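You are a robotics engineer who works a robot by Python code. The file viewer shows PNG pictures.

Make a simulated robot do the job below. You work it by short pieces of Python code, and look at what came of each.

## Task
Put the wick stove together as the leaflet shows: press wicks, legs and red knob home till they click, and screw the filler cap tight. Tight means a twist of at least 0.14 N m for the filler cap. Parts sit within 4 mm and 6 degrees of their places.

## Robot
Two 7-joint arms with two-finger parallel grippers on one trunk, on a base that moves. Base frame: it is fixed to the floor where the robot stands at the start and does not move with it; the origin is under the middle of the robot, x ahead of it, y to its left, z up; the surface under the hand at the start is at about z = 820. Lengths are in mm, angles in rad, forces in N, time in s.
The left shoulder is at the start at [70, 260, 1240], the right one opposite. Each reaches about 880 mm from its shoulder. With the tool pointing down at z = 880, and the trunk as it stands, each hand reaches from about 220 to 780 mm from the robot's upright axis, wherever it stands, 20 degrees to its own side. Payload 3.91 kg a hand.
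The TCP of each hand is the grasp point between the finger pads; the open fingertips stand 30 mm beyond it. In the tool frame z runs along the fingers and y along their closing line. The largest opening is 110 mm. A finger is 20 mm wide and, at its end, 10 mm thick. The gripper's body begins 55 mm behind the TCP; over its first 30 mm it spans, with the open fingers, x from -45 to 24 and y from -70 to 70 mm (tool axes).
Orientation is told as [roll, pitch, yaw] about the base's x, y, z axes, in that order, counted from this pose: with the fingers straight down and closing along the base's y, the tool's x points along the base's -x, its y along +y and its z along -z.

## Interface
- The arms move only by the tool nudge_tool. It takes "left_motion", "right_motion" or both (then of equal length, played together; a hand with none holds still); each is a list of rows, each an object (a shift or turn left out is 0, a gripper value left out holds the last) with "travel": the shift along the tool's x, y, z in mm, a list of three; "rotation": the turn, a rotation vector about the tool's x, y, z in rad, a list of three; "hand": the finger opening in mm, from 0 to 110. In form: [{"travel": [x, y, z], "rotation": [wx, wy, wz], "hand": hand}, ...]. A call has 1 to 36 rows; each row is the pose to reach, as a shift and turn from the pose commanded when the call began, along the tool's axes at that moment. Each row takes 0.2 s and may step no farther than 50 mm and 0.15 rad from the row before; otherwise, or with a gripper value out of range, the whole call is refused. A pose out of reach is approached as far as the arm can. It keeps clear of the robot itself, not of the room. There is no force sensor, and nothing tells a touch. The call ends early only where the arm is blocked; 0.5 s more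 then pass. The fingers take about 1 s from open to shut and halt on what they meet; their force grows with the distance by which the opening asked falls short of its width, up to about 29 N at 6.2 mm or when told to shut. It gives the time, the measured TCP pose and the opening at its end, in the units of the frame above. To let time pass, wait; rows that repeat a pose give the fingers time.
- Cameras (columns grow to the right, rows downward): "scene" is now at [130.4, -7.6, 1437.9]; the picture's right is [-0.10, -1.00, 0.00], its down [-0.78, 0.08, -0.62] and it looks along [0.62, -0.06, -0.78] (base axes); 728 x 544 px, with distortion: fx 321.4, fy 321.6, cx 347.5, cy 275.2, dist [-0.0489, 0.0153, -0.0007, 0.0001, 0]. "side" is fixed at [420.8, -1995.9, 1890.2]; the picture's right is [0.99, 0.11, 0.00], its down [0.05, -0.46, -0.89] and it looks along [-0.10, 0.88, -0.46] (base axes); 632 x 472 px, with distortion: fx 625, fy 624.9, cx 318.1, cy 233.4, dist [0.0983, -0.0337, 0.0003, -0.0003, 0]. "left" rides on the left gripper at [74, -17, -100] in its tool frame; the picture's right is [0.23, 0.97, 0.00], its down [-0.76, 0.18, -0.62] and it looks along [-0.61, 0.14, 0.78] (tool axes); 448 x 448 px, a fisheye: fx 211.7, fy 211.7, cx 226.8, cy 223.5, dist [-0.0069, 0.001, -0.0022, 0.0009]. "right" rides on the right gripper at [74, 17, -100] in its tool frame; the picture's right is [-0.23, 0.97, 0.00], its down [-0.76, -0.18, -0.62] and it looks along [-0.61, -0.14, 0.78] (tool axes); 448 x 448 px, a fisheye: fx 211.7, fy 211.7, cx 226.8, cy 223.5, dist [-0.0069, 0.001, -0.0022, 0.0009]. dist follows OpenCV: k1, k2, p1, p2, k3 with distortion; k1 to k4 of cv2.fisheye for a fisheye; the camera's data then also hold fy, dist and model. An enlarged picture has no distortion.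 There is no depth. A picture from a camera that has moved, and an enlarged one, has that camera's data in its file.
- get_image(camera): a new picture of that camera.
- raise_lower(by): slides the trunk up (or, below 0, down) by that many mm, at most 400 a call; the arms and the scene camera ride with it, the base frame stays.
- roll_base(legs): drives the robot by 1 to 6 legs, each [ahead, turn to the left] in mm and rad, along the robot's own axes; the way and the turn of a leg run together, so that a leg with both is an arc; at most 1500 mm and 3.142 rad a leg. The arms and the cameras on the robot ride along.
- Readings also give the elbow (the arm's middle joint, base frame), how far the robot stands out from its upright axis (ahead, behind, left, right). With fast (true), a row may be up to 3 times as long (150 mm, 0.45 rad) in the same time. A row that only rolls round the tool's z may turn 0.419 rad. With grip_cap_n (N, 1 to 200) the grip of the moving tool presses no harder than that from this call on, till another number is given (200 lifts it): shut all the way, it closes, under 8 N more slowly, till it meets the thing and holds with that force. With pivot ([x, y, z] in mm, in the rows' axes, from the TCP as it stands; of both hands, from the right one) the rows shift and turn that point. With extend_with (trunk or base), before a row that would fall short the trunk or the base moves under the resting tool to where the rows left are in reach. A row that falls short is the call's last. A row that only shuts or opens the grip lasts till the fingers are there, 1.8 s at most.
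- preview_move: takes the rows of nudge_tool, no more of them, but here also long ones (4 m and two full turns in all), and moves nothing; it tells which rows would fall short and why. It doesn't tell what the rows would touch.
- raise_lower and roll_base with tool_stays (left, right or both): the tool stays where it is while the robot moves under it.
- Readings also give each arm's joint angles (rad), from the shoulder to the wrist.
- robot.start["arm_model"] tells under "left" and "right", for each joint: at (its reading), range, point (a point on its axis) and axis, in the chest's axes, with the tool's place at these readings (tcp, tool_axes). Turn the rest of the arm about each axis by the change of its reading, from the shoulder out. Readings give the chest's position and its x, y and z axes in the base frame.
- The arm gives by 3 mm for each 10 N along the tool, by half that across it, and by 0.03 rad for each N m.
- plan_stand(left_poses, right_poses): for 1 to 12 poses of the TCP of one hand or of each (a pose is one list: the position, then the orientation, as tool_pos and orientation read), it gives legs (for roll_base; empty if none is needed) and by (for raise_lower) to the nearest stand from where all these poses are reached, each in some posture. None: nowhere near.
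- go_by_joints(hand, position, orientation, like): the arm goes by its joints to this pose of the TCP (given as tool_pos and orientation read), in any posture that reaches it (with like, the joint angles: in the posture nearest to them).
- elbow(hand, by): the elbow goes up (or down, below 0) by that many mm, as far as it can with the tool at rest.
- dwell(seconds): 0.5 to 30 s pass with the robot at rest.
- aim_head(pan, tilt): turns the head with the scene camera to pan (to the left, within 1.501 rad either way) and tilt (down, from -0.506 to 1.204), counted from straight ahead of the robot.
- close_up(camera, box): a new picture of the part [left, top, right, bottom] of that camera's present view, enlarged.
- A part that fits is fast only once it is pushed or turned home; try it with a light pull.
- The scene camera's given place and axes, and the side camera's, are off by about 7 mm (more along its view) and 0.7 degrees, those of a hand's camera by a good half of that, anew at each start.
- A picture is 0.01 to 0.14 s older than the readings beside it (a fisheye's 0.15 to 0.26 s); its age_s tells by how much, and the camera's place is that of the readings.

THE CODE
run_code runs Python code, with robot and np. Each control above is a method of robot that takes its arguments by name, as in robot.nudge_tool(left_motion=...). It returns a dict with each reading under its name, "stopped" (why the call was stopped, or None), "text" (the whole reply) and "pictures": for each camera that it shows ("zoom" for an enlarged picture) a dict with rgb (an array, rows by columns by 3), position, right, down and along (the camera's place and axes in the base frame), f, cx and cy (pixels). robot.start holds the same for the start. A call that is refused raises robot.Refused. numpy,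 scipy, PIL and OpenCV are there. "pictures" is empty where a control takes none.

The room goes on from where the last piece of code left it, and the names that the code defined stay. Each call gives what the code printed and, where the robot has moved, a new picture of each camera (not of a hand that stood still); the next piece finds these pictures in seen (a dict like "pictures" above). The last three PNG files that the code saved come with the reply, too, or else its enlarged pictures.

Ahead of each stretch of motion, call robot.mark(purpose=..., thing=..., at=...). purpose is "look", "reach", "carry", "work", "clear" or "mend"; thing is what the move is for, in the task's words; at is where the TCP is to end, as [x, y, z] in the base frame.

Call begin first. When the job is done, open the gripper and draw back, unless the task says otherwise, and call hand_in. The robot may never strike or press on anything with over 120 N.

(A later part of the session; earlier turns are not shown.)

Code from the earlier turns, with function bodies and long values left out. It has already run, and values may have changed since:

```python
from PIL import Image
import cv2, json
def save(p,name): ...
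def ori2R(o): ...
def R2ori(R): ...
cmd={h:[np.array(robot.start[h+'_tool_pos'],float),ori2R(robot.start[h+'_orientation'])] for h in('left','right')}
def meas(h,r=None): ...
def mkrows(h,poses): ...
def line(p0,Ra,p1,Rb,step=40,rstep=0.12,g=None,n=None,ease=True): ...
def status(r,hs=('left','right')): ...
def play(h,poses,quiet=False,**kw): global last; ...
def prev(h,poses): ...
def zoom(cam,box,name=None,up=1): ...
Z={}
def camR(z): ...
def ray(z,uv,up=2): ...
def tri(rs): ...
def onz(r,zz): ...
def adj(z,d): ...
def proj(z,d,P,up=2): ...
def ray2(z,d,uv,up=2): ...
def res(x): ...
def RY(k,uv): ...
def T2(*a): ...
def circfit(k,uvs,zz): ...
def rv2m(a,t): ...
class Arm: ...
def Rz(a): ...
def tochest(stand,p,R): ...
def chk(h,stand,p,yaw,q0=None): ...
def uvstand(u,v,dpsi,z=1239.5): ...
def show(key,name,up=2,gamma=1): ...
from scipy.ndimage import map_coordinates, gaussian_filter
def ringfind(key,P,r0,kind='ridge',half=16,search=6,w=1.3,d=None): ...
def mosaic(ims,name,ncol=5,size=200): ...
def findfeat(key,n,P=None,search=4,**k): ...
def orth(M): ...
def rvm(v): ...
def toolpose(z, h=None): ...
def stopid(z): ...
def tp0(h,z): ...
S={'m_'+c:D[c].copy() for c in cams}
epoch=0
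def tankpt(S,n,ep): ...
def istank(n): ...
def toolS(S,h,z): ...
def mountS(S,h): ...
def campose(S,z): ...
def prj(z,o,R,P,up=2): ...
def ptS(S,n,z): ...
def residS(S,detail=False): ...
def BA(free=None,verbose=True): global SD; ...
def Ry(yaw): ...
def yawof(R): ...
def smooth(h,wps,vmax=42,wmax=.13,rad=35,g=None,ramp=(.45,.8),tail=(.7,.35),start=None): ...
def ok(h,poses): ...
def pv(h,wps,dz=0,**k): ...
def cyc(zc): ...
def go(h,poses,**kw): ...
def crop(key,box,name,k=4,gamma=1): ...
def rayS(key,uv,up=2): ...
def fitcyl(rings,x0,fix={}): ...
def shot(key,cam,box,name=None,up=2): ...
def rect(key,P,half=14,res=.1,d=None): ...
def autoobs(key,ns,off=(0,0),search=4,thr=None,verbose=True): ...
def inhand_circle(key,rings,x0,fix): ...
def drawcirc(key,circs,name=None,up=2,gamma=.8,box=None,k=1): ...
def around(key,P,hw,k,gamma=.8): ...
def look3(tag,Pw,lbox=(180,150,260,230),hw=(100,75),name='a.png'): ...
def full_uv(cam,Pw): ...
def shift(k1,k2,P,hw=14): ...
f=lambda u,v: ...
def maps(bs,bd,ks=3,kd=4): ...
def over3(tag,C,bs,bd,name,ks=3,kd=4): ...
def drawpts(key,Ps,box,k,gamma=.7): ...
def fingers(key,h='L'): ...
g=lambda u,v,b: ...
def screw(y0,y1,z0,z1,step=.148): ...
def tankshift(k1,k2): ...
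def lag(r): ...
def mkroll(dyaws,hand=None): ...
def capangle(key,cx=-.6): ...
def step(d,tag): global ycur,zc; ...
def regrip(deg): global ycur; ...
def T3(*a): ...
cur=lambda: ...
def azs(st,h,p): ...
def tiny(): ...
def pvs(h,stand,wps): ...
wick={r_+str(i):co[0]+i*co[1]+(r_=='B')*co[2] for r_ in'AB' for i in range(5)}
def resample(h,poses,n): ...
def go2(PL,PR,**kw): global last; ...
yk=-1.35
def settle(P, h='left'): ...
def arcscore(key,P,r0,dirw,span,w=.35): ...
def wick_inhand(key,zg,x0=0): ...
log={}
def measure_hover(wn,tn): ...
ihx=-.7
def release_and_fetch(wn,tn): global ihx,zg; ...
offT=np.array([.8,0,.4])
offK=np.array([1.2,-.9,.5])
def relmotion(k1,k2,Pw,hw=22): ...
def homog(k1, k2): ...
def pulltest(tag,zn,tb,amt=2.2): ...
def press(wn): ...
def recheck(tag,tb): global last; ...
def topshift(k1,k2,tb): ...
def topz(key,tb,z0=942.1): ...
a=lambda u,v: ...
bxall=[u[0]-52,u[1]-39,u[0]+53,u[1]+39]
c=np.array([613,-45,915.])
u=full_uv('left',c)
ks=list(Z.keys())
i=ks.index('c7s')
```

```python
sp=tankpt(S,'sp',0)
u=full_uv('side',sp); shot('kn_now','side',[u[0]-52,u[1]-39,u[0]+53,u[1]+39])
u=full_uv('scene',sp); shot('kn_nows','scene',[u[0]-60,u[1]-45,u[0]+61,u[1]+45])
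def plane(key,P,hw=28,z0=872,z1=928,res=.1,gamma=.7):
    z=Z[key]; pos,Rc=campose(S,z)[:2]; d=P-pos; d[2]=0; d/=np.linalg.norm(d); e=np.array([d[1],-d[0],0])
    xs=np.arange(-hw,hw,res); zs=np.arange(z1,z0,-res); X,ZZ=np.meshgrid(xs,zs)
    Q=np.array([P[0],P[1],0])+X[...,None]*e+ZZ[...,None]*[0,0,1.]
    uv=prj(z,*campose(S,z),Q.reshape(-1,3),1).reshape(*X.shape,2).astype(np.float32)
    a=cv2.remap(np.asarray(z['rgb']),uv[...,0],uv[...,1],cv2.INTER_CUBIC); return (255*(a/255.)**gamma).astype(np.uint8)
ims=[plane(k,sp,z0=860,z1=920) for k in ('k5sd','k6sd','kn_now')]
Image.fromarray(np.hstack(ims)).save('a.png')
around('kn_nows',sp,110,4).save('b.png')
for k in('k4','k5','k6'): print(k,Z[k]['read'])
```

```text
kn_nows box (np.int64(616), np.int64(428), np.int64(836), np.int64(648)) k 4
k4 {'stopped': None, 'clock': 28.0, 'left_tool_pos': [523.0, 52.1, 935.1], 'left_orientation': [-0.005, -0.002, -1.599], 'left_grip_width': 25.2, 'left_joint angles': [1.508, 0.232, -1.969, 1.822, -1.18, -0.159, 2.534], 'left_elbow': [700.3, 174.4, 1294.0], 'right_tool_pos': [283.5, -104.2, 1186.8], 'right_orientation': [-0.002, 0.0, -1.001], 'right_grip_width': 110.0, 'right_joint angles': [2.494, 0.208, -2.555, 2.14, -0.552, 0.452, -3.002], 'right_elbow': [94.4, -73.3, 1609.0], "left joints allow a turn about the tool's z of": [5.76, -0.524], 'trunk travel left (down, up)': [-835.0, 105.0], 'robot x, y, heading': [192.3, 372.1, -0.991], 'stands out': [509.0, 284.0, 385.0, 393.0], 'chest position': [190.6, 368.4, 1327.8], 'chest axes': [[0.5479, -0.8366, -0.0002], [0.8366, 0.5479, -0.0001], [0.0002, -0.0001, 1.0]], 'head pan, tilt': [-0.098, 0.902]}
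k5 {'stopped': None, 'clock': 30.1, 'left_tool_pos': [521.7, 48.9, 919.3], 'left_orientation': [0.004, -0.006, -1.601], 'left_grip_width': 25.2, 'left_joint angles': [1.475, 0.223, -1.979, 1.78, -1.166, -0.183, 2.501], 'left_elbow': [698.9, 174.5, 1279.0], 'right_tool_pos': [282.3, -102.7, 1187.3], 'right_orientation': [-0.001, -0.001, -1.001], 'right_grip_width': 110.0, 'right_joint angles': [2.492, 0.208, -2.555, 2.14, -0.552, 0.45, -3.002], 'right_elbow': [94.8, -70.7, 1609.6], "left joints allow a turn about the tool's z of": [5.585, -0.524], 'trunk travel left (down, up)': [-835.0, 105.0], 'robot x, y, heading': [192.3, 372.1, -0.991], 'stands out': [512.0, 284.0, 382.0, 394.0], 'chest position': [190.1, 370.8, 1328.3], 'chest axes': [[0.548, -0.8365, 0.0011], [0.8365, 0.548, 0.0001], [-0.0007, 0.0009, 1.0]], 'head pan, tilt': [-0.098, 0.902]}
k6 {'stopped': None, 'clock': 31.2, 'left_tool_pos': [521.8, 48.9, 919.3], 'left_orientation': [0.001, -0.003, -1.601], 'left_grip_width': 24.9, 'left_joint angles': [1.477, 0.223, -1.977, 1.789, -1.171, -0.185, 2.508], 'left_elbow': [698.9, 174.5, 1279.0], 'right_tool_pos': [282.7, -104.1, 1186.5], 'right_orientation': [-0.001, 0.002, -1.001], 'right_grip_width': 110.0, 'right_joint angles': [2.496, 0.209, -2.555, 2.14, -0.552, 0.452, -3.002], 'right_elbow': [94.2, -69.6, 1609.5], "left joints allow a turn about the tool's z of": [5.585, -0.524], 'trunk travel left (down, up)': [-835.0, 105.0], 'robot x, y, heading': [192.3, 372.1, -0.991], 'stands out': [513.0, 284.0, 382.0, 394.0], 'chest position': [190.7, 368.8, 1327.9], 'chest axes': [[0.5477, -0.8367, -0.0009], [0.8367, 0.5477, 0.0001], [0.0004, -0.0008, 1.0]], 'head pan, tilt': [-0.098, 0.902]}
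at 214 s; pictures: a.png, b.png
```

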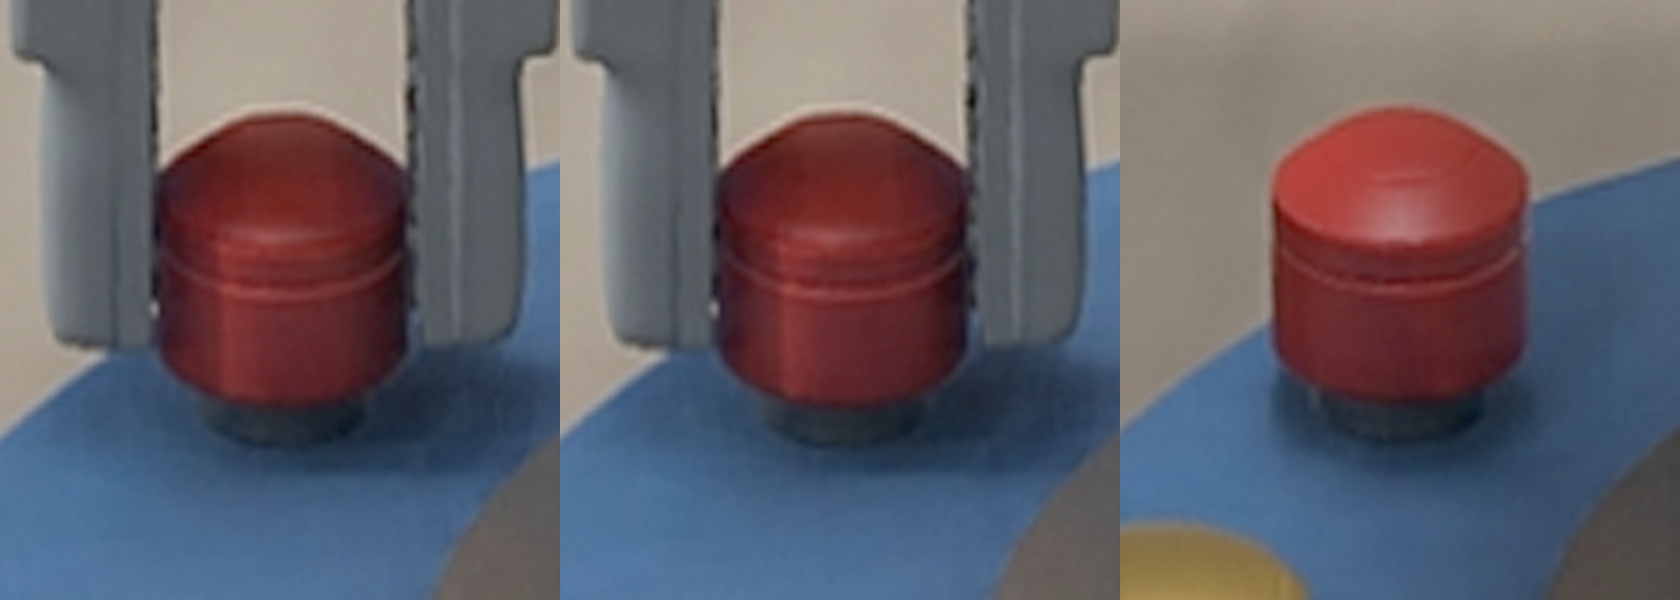

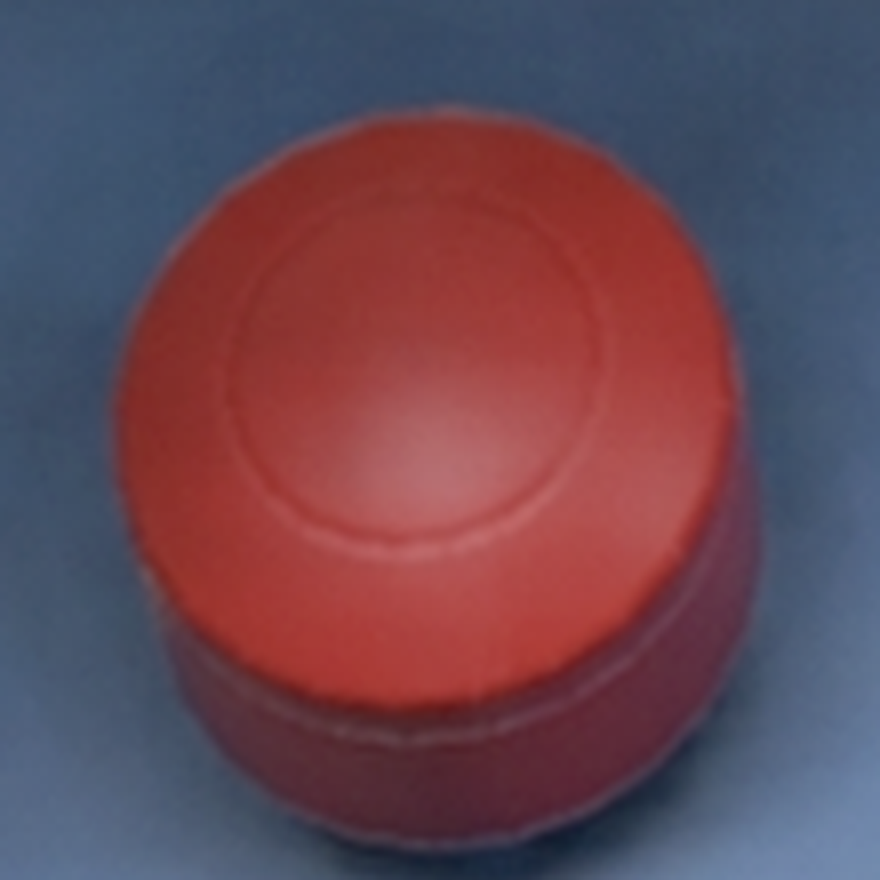

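```python
keys=[k for k in ('k4sd','k5sd','k6sd','c3sd','c4sd','c5sd','c6sd','c15sd','c16sd','w0tsd','m0sd','n0sd','kn_now')]
out=[]
for k in keys:
    a=plane(k,sp,z0=860,z1=920); out.append(a[:,130:430])
Image.fromarray(np.hstack(out[:7])).save('a.png'); Image.fromarray(np.hstack(out[7:])).save('b.png')
for k in keys:
    a=plane(k,sp,z0=860,z1=920,gamma=1).astype(float); s=a[:,262:302].mean(1)
    red=gaussian_filter(s[:,0]-s[:,2],2); lum=gaussian_filter(s.mean(1),2); blu=gaussian_filter(s[:,2],2)
    g=np.gradient(red); 
    print(k,'top',80+g[80:140].argmax(),'groove',270+lum[270:315].argmax(),'bottom',380+g[380:425].argmin(),'collar',425+np.gradient(blu)[425:470].argmax())
```

```text
k4sd top 120 groove 288 bottom 388 collar 448
k5sd top 111 groove 295 bottom 404 collar 449
k6sd top 111 groove 295 bottom 404 collar 449
c3sd top 131 groove 270 bottom 393 collar 466
c4sd top 131 groove 270 bottom 421 collar 466
c5sd top 123 groove 271 bottom 408 collar 447
c6sd top 104 groove 293 bottom 385 collar 440
c15sd top 139 groove 270 bottom 404 collar 446
c16sd top 109 groove 292 bottom 401 collar 447
w0tsd top 111 groove 292 bottom 403 collar 450
m0sd top 110 groove 292 bottom 401 collar 448
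n0sd top 109 groove 292 bottom 401 collar 448
kn_now top 108 groove 289 bottom 401 collar 445
at 214 s; pictures: b.png
```

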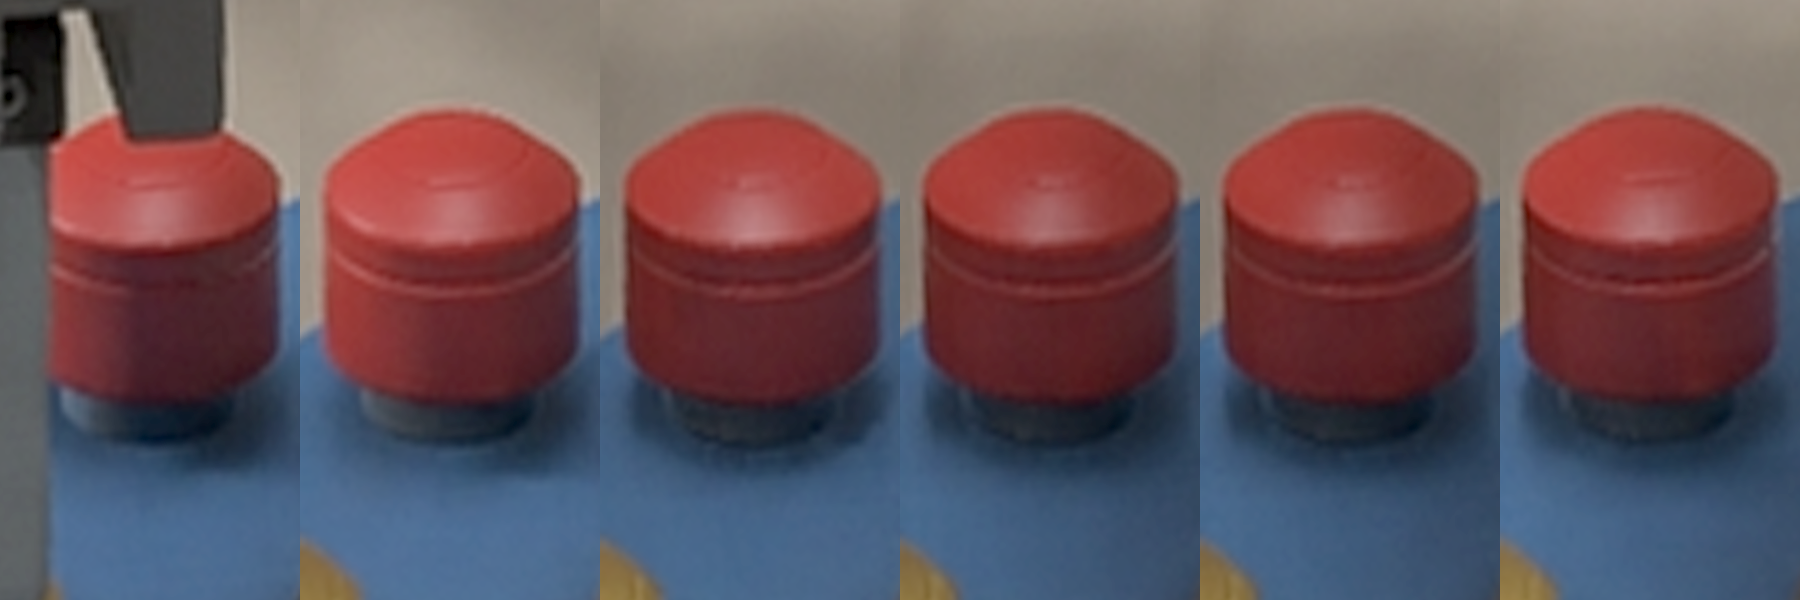

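```python
Rk=Ry(yk)
def sidetop(key,tn):
    tb=tankpt(S,tn,0); shot(key,'side',bxall); return topz(key,tb)
def regrip(tn,first=False):
    tb=tankpt(S,tn,0); p0=cmd['left'][0].copy(); tg=np.array([tb[0],tb[1],952.])-offK
    robot.mark(purpose='mend',thing='wick',at=[tb[0],tb[1],952])
    w=[] if first else [([p0[0],p0[1],992],yk)]
    P=smooth('left',w+[([tg[0],tg[1],992],yk),(tg,yk)],rad=14,g=20,vmax=34,ramp=(.4,.7),tail=(.5,.3,.15)); P.append((tg,Rk,0))
    r=go('left',P,quiet=True); print(tn,'grip',r['left_grip_width'],'pos',r['left_tool_pos'],'cmd',tg); assert 9.5<r['left_grip_width']<12
    return r
def repress(tn,r):
    p0=cmd['left'][0].copy(); z0=r['left_tool_pos'][2]; oz=z0-p0[2]
    P=[(p0+[0,0,dz],Rk,None) for dz in (4,9,9,3,-2,-5.2,-5.7)]
    r=go('left',P,quiet=True); z1=r['left_tool_pos'][2]; print('pressed z',z1,'went down',round(z0-z1,1),'overtravel',round(z1-cmd['left'][0][2]-oz,1),'top',sidetop(tn+'rp',tn))
    return z1-oz
def letgo(tn,zf):
    p0=cmd['left'][0].copy(); q=np.array([p0[0],p0[1],zf-1.2])
    robot.mark(purpose='clear',thing='wick',at=[p0[0],p0[1],992])
    r=play('left',[(q,Rk,None),(q,Rk,20)],quiet=True); t=sidetop(tn+'rel',tn); print(tn,'released',r['left_tool_pos'],r['left_grip_width'],'top',t); return t
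r=regrip('T3',True); print('top',sidetop('T3g','T3'))
zf=repress('T3',r); letgo('T3',zf)
tb=tankpt(S,'T3',0)
Image.fromarray(np.hstack([plane(k,tb,z0=895,z1=955) for k in('n0sd','T3g','T3rp','T3rel')])).save('a.png')
```

```text
T3 grip 10.6 pos [612.2, -78.5, 951.3] cmd [610.84 -79.34 951.5 ]
top 0.6
pressed z 951.5 went down -0.2 overtravel 5.9 top -0.25
T3 released [612.0, -78.0, 950.4] 20.3 top -0.2
at 219 s; pictures: scene, left, side
```

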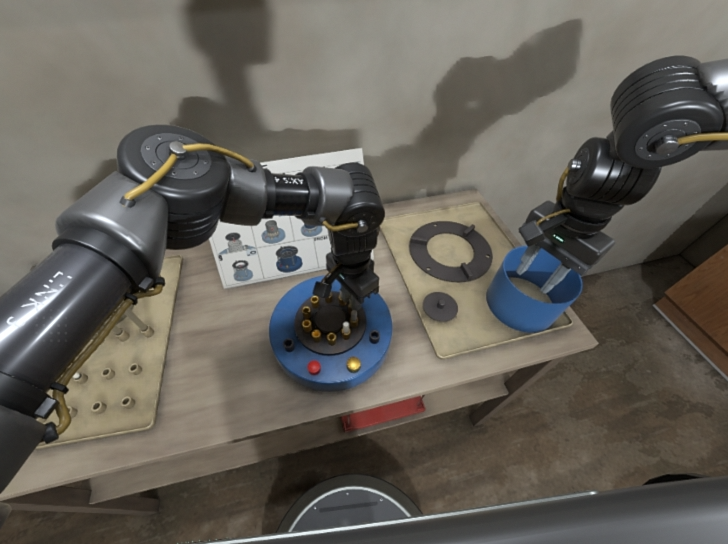

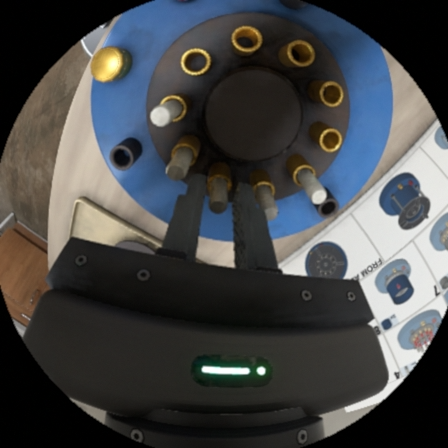

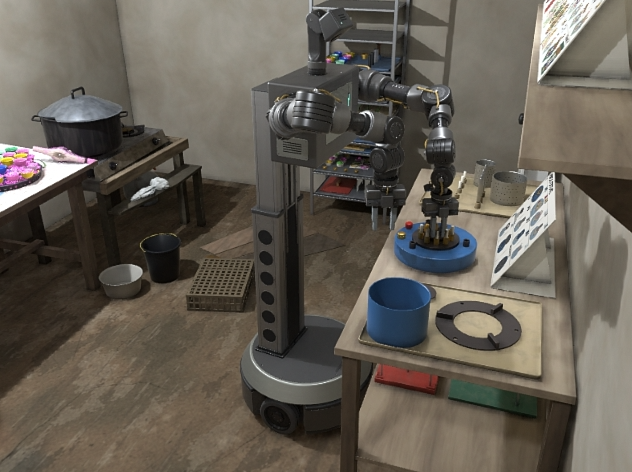

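```python
r=regrip('T1'); print('top',sidetop('T1g','T1'))
zf=repress('T1',r); letgo('T1',zf)
A=np.hstack([plane(k,tankpt(S,'T3',0),hw=20,z0=895,z1=955) for k in('n0sd','T3g','T3rp','T3rel')])
B=np.hstack([plane(k,tankpt(S,'T1',0),hw=20,z0=895,z1=955) for k in('n0sd','T1g','T1rp','T1rel')])
Image.fromarray(np.vstack([A,B])).save('a.png')
print([topz('T1rel',tankpt(S,'T%d'%t,0)) for t in(1,2,3,4,5)])
```

```text
T1 grip 10.4 pos [664.3, -42.2, 951.4] cmd [663.04 -43.13 951.5 ]
top 0.8
pressed z 951.1 went down 0.3 overtravel 5.4 top -0.5
T1 released [664.4, -41.6, 950.3] 20.5 top -0.45
[-0.45, 4.05, 4.2, 4.35, 4.3]
at 224 s; pictures: scene, left, side, a.png
```

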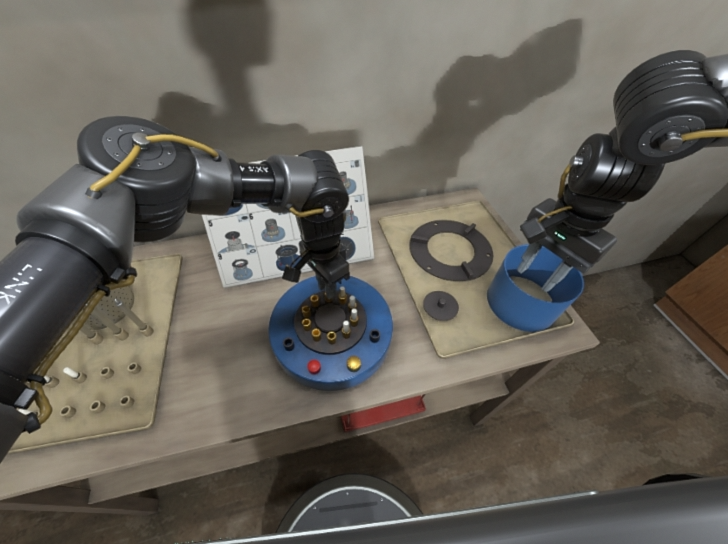

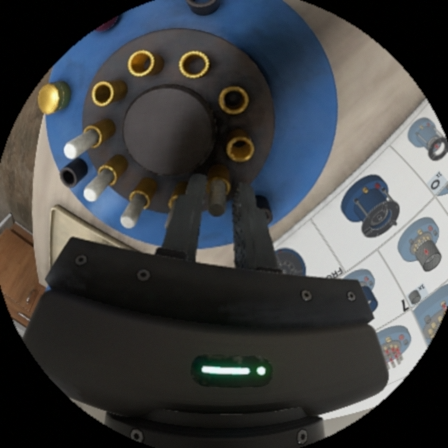

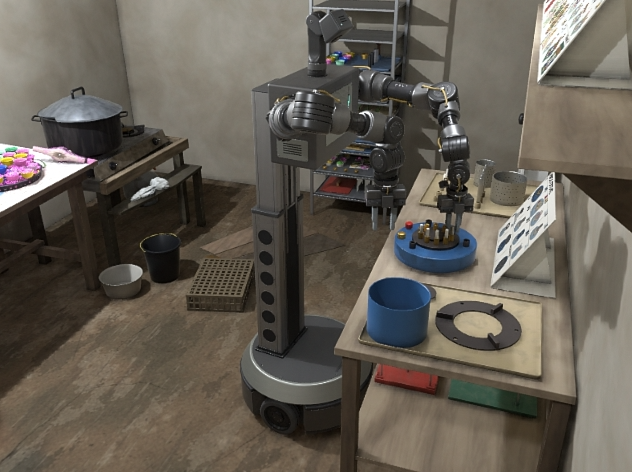

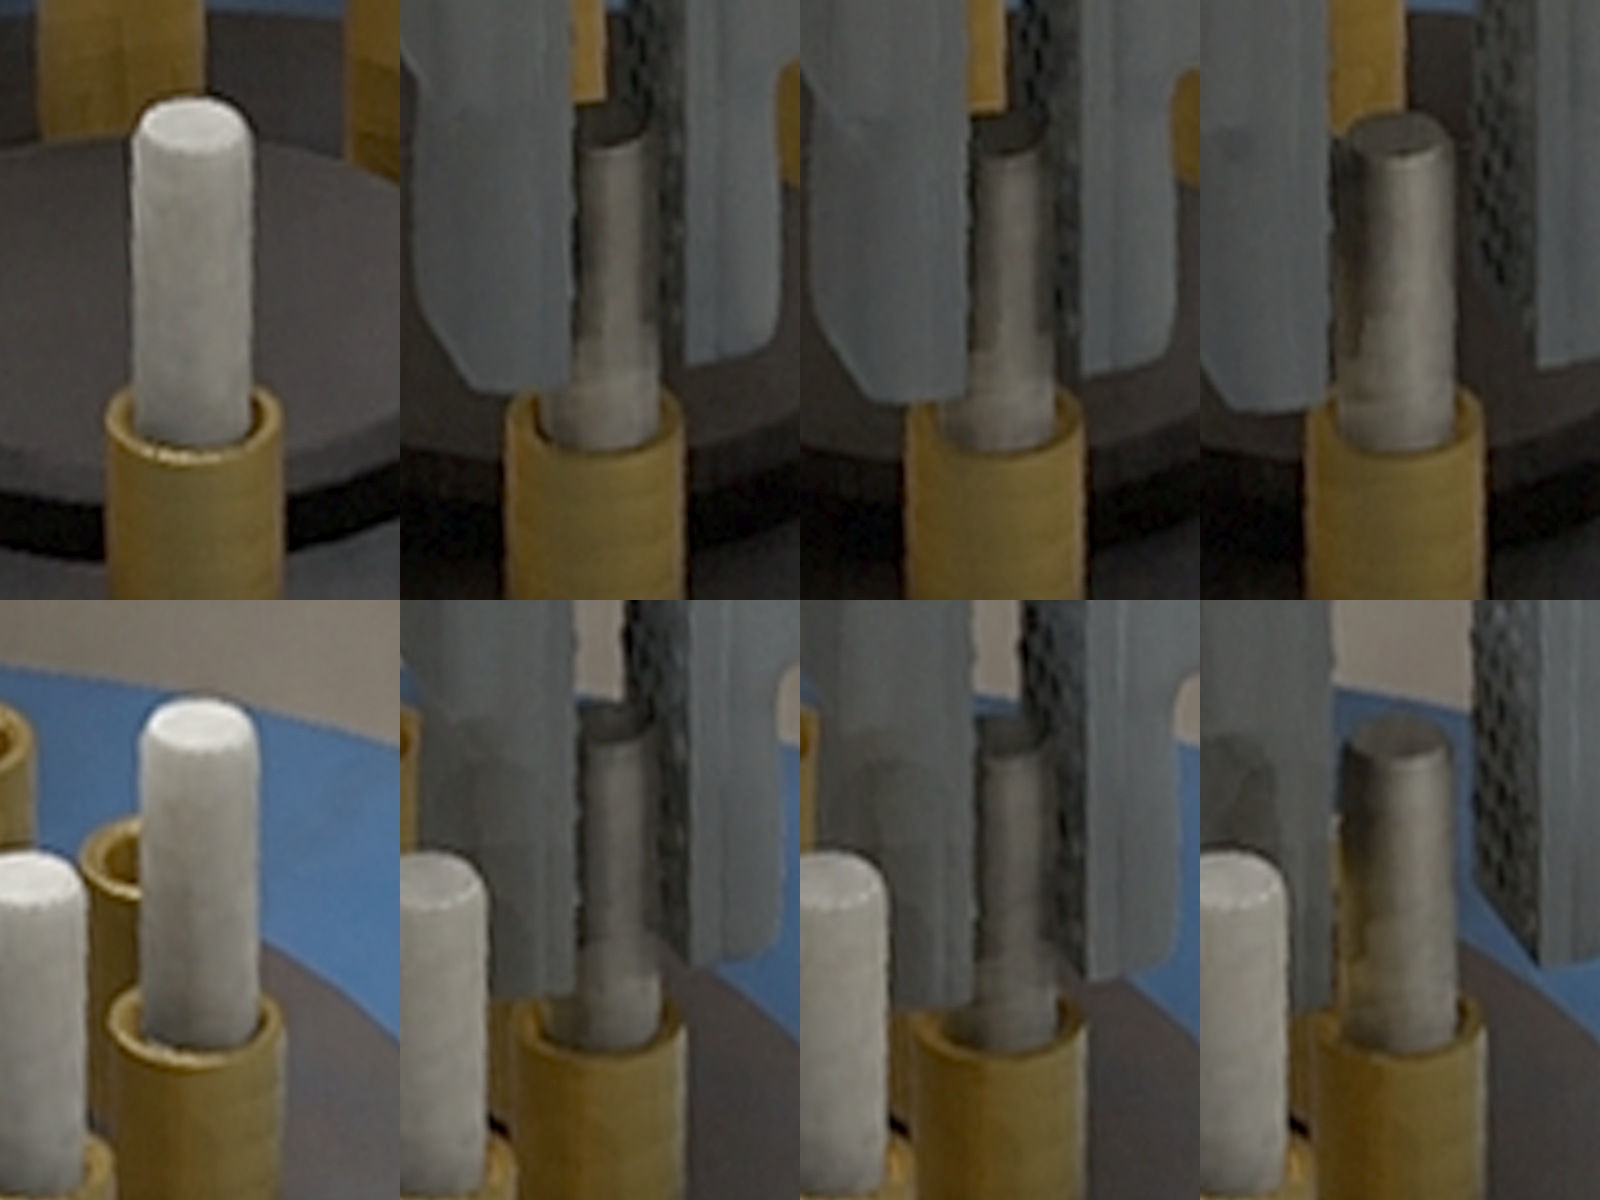

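```python
def fetch(wn,tn):
    global ihx,zg
    p0=cmd['left'][0].copy(); w=wick[wn]; tg=np.array([w[0],w[1],886])-offT
    robot.mark(purpose='reach',thing='wick',at=[w[0],w[1],886])
    P=smooth('left',[([p0[0],p0[1],1002],yk),([tg[0],tg[1],955],yk),(tg,yk)],rad=[22,32],g=24,vmax=46,ramp=(.4,.7),tail=(.6,.4,.18)); P=[(p,R,20 if i<3 else g) for i,(p,R,g) in enumerate(P)]; P.append((tg,Ry(yk),0))
    r=go('left',P,quiet=True); assert 9.5<r['left_grip_width']<12,r['left_grip_width']
    shot(wn+'g','left',(182,150,262,230)); p,R=toolS(S,'left',Z[wn+'g']); zg=(p[2]+886)/2
    ihx=float((R.T@(w-p))[0]*.9-.2); print(wn,'gripped',r['left_grip_width'],'off',p-tg,'expected',(R.T@(w-p))[:2])
    tb=tankpt(S,tn,epoch); tg2=tb+[0,0,24]-Ry(yk)@np.array([ihx,.2,zg-824.0])-offK
    robot.mark(purpose='carry',thing='wick',at=(tg2+offK-[0,0,48]).tolist())
    mid=tg2+(tg-tg2)*[1,1,0]*min(.6,230/np.linalg.norm((tg-tg2)[:2]))+[0,0,10]
    P=settle(smooth('left',[([tg[0],tg[1],962],yk),(mid,yk),(tg2,yk)],rad=[30,80],vmax=46,ramp=(.3,.6),tail=(.7,.35)))
    r=go('left',P,quiet=True); return measure_hover(wn,tn)
def press(wn):
    L=log[wn]; p0=cmd['left'][0].copy(); cx=np.r_[L['corr'],0]; assert np.abs(cx).max()<3.5 and L['sc']>.9
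    seat=L['zg']+64.5; oz=(L['offz']+.6)/2; dzs=p0[2]+oz-seat; tn=L['tn']
    robot.mark(purpose='work',thing='wick',at=[p0[0]+cx[0],p0[1]+cx[1],seat])
    P=[(p0+cx*min(1,dz/15)-[0,0,dz],Ry(yk),None) for dz in (8,18,25,32,40,dzs-1,dzs+4.4,dzs+5)]
    r=go('left',P,quiet=True); z1=r['left_tool_pos'][2]; q=cmd['left'][0].copy(); assert not r['stopped']
    t=sidetop(wn+'p',tn); print(wn,'pressed z',z1,'expected',round(seat,1),'overtravel',round(z1-q[2]-oz,1),'top',t); assert abs(z1-seat)<2.2
    return letgo(tn,min(z1,seat)-oz)
fetch('B2','T0'); Image.fromarray(log['B2']['img']).save('a.png')
```

```text
B2 gripped 10.5 off [0.83 0.86 0.35] expected [-0.82 -0.24]
B2 T0 off [-0.04  0.28  1.21] tube [-4.21  0.5 ] 0.24 in hand [-0.94 -0.94  0.46  0.44] corr [-2.95 -0.7 ] gap 24.7
at 232 s; pictures: scene, left, side, a.png
```

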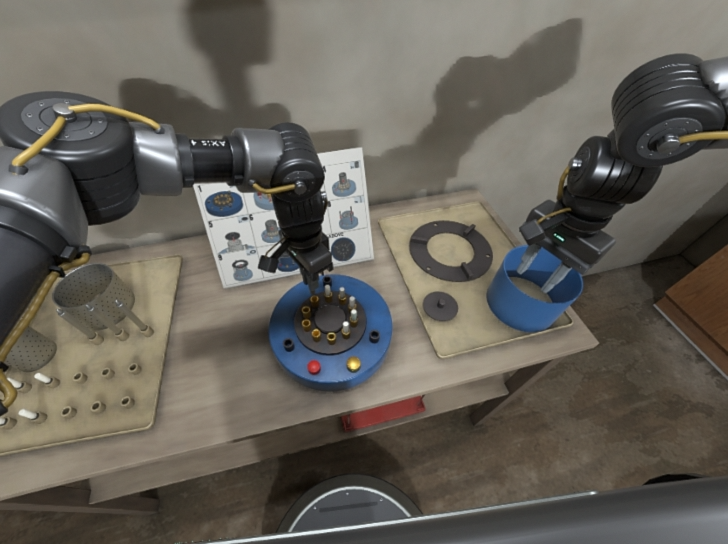

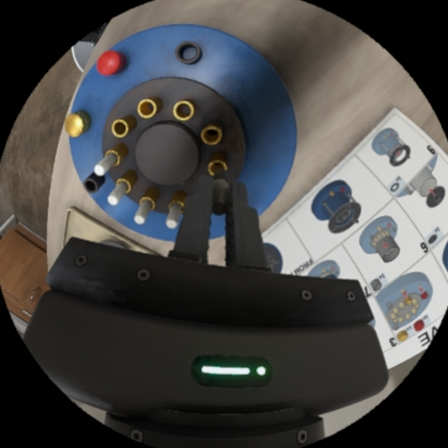

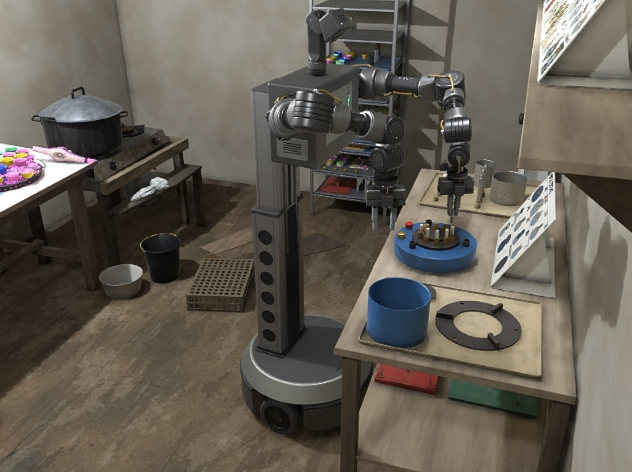

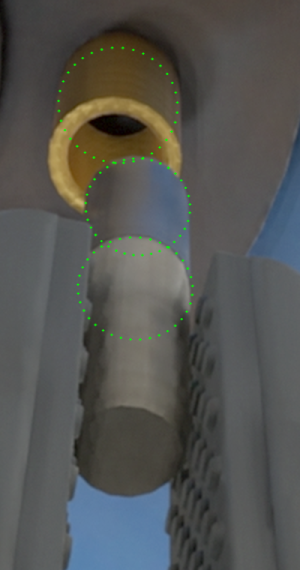

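```python
print(Z['B2h']['age_s'],Z['B2h']['read']['left_tool_pos'],Z['B2h']['read']['left_orientation'],Z['B2h']['read']['clock'])
i0=log['B2']['img']
measure_hover('B2','T0'); print(Z['B2h']['age_s'],Z['B2h']['read']['left_tool_pos'],Z['B2h']['read']['left_orientation'],Z['B2h']['read']['clock'])
Image.fromarray(np.hstack([i0,log['B2']['img']])).save('a.png')
```

```text
0.241 [663.1, -9.0, 1001.1] [-0.001, 0.001, -1.346] 231.6
B2 T0 off [-0.04  0.28  1.21] tube [-4.21  0.5 ] 0.24 in hand [-1.04 -0.94  0.46  0.44] corr [-2.94 -0.74] gap 24.7
0.241 [663.1, -9.0, 1001.1] [-0.001, 0.001, -1.346] 231.6
at 232 s; pictures: a.png
```

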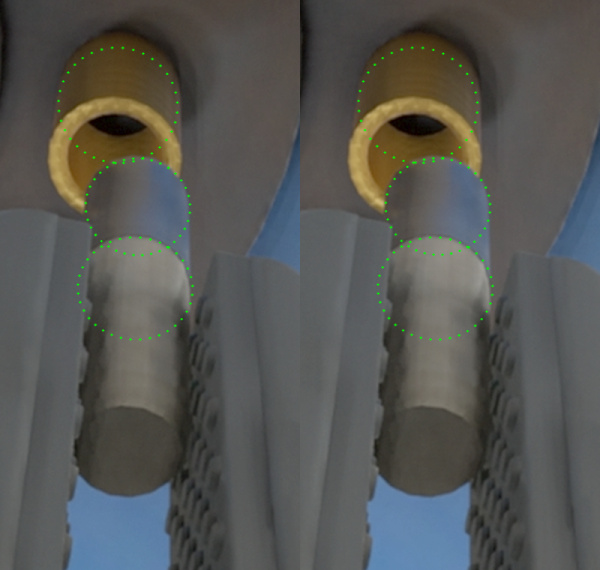

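```python
shot('o0sd','side',bxall); c=np.array([613,-26,915.])
u=full_uv('scene',c); shot('o0s','scene',[u[0]-60,u[1]-45,u[0]+61,u[1]+45])
u=full_uv('left',c); shot('o0l','left',[u[0]-80,u[1]-80,u[0]+80,u[1]+80])
C=[(*tankpt(S,'T%d'%t,0),7.7) for t in range(10)]
drawcirc('o0sd',C,'a.png',box=(300,250,1100,850),k=2); drawcirc('o0s',C,'b.png'); drawcirc('o0l',C,'c.png')
```

```text
at 232 s; pictures: a.png, b.png, c.png
```

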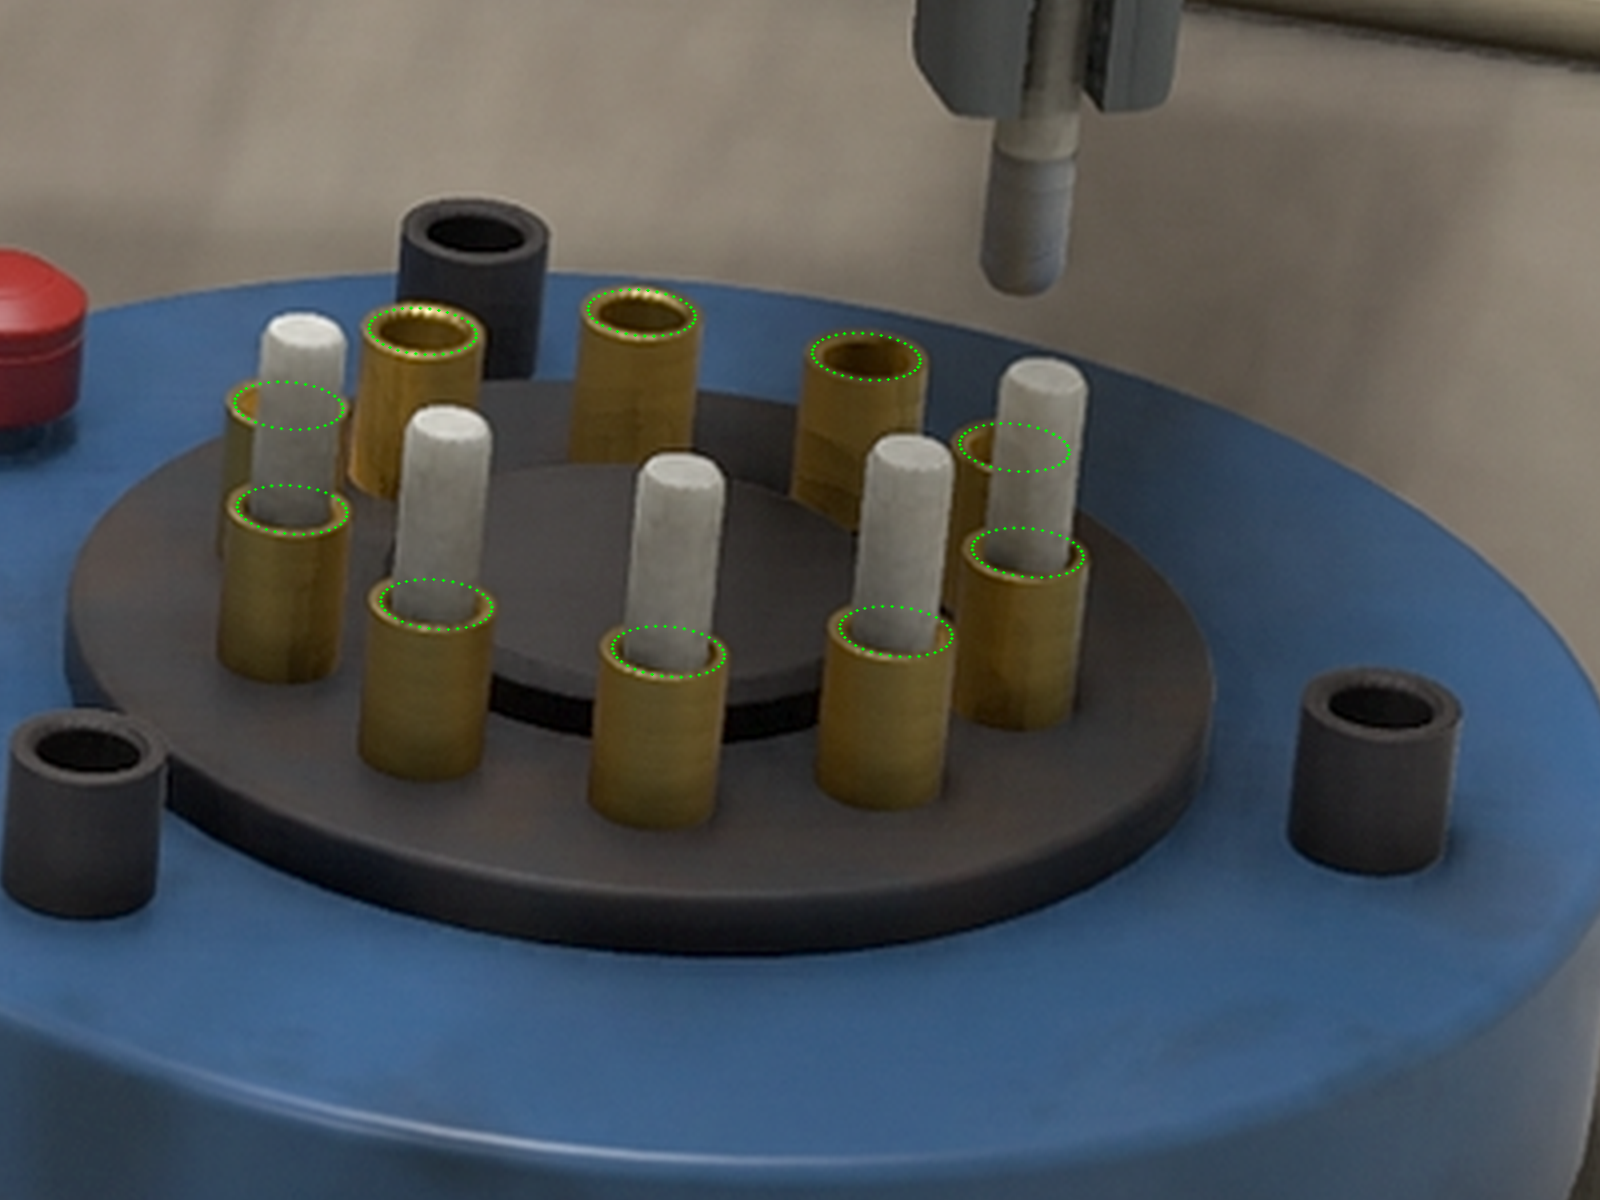

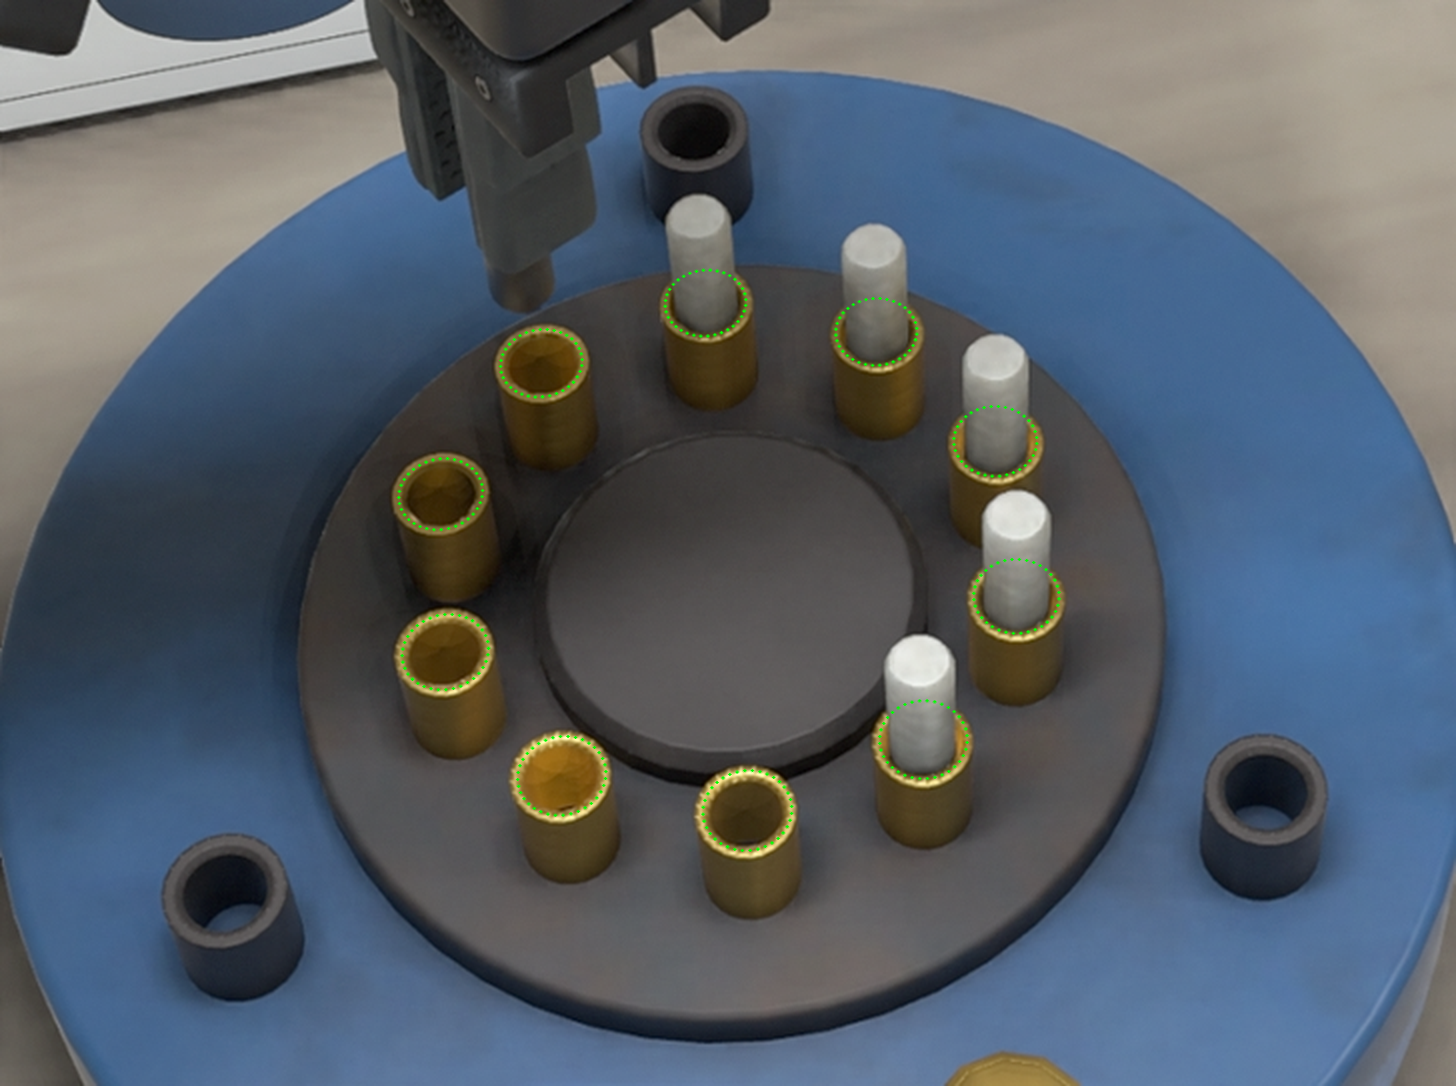

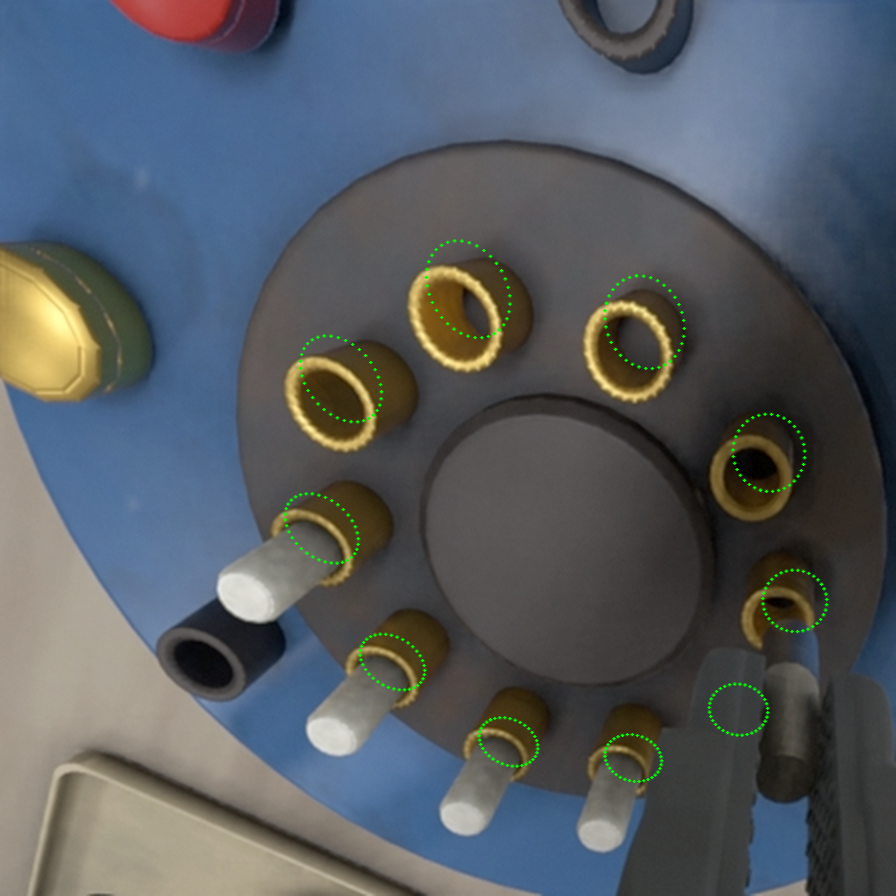

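```python
def vet(wn):
    # fall back on the measured tube position and the arm's readings where the hand picture lags
    L=log[wn]; tb=tankpt(S,L['tn'],0); Q=L['foot'][:2]+L['corr']
    if L['sc']<.9 or np.linalg.norm(Q-tb[:2])>1.8:
        L['corr']=(tb[:2]-L['foot'][:2])*.6; L['sc']=1.0; print('by readings, corr',L['corr'])
vet('B2'); t=press('B2')
tb=tankpt(S,'T0',0); Image.fromarray(np.hstack([plane(k,tb,hw=20,z0=895,z1=955) for k in('B2p','T0rel')])).save('a.png')
```

```text
by readings, corr [ 0.76 -0.74]
B2 pressed z 950.5 expected 950.5 overtravel 5.0 top -0.35
T0 released [664.8, -8.7, 949.4] 20.4 top -0.4
at 234 s; pictures: scene, left, side, a.png
```

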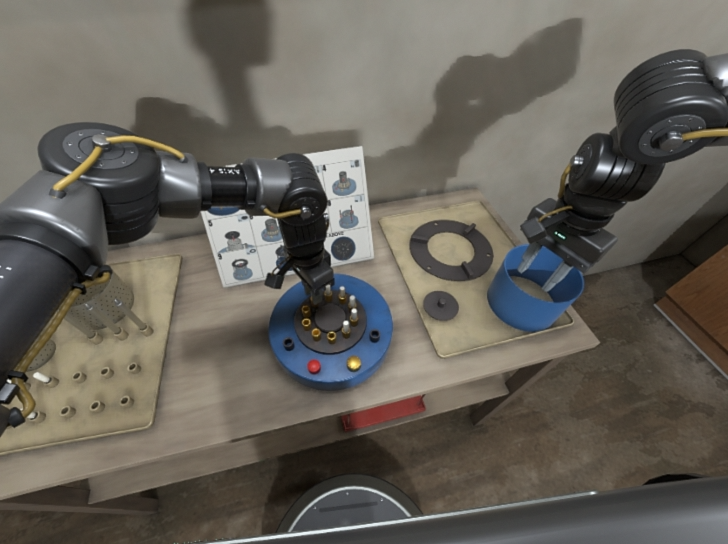

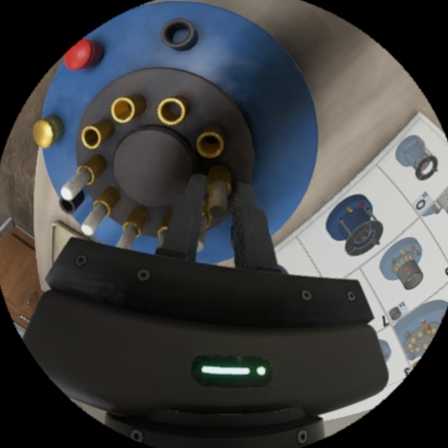

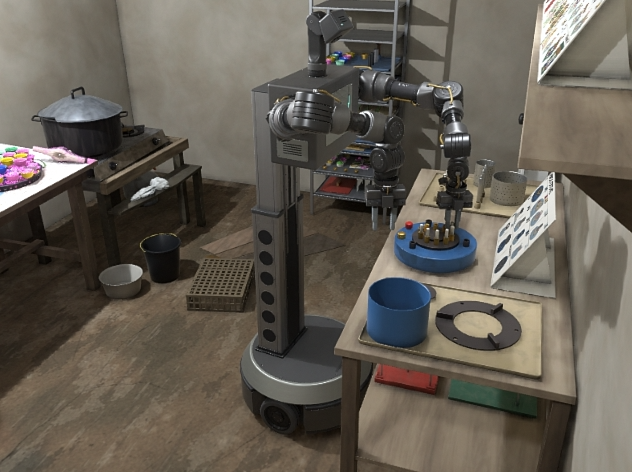

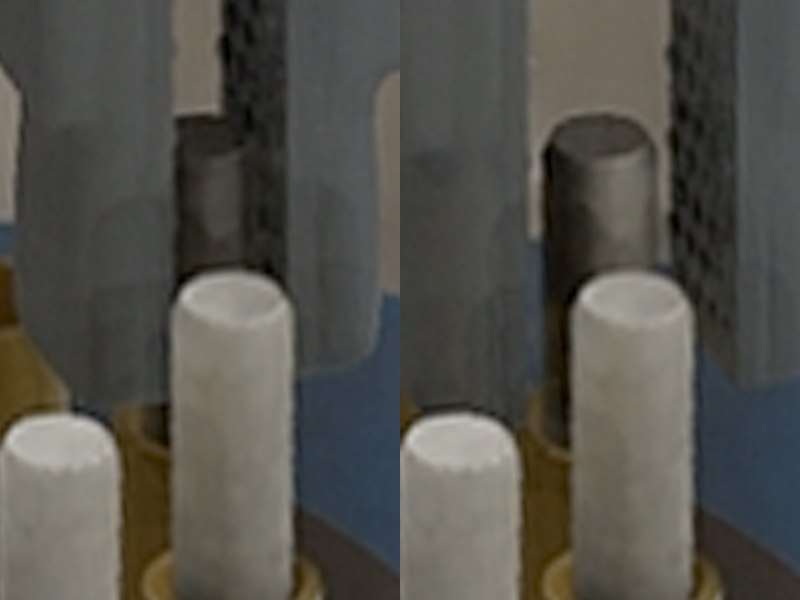

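```python
def fetch(wn,tn):
    global ihx,zg
    p0=cmd['left'][0].copy(); w=wick[wn]; tg=np.array([w[0],w[1],886])-offT
    robot.mark(purpose='reach',thing='wick',at=[w[0],w[1],886])
    P=smooth('left',[([p0[0],p0[1],1002],yk),([tg[0],tg[1],955],yk),(tg,yk)],rad=[22,32],g=24,vmax=46,ramp=(.4,.7),tail=(.6,.4,.18)); P=[(p,R,20 if i<3 else g) for i,(p,R,g) in enumerate(P)]; P.append((tg,Ry(yk),0))
    r=go('left',P,quiet=True); assert 9.5<r['left_grip_width']<12,r['left_grip_width']
    shot(wn+'g','left',(182,150,262,230)); p,R=toolS(S,'left',Z[wn+'g']); zg=(p[2]+886)/2
    ihx=float((R.T@(w-p))[0]*.9-.2); print(wn,'gripped',r['left_grip_width'],'off',p-tg,'expected',(R.T@(w-p))[:2])
    tb=tankpt(S,tn,epoch); tg2=tb+[0,0,24]-Ry(yk)@np.array([ihx,.2,zg-824.0])-offK
    robot.mark(purpose='carry',thing='wick',at=(tg2+offK-[0,0,48]).tolist())
    mid=tg2+(tg-tg2)*[1,1,0]*min(.6,230/np.linalg.norm((tg-tg2)[:2]))+[0,0,10]
    P=settle(smooth('left',[([tg[0],tg[1],962],yk),(mid,yk),(tg2,yk)],rad=[30,80],vmax=46,ramp=(.3,.6),tail=(.7,.35,.1)))
    r=go('left',P,quiet=True); return measure_hover(wn,tn)
def wickcycle(wn,tn):
    fetch(wn,tn); Image.fromarray(log[wn]['img']).save('a.png')
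    assert log[wn]['good']; vet(wn); assert np.linalg.norm(log[wn]['corr'])<2.5
    t=press(wn); tb=tankpt(S,tn,0)
    Image.fromarray(np.hstack([cv2.resize(log[wn]['img'],(316,600))]+[plane(k,tb,hw=20,z0=895,z1=955) for k in(wn+'p',tn+'rel')])).save('a.png'); return t
wickcycle('A3','T6')
```

```text
A3 gripped 10.6 off [0.21 0.76 1.43] expected [-0.85  0.38]
A3 T6 off [ 0.24 -1.13 -0.16] tube [-1.06 -0.31] 1.41 in hand [-2.32 -1.82  0.27  0.38] corr [-0.39  0.65] gap 23.3
A3 pressed z 950.6 expected 951.0 overtravel 4.6 top 0.05
T6 released [561.7, -6.1, 948.9] 20.5 top -0.0
at 246 s; pictures: scene, left, side, a.png
```

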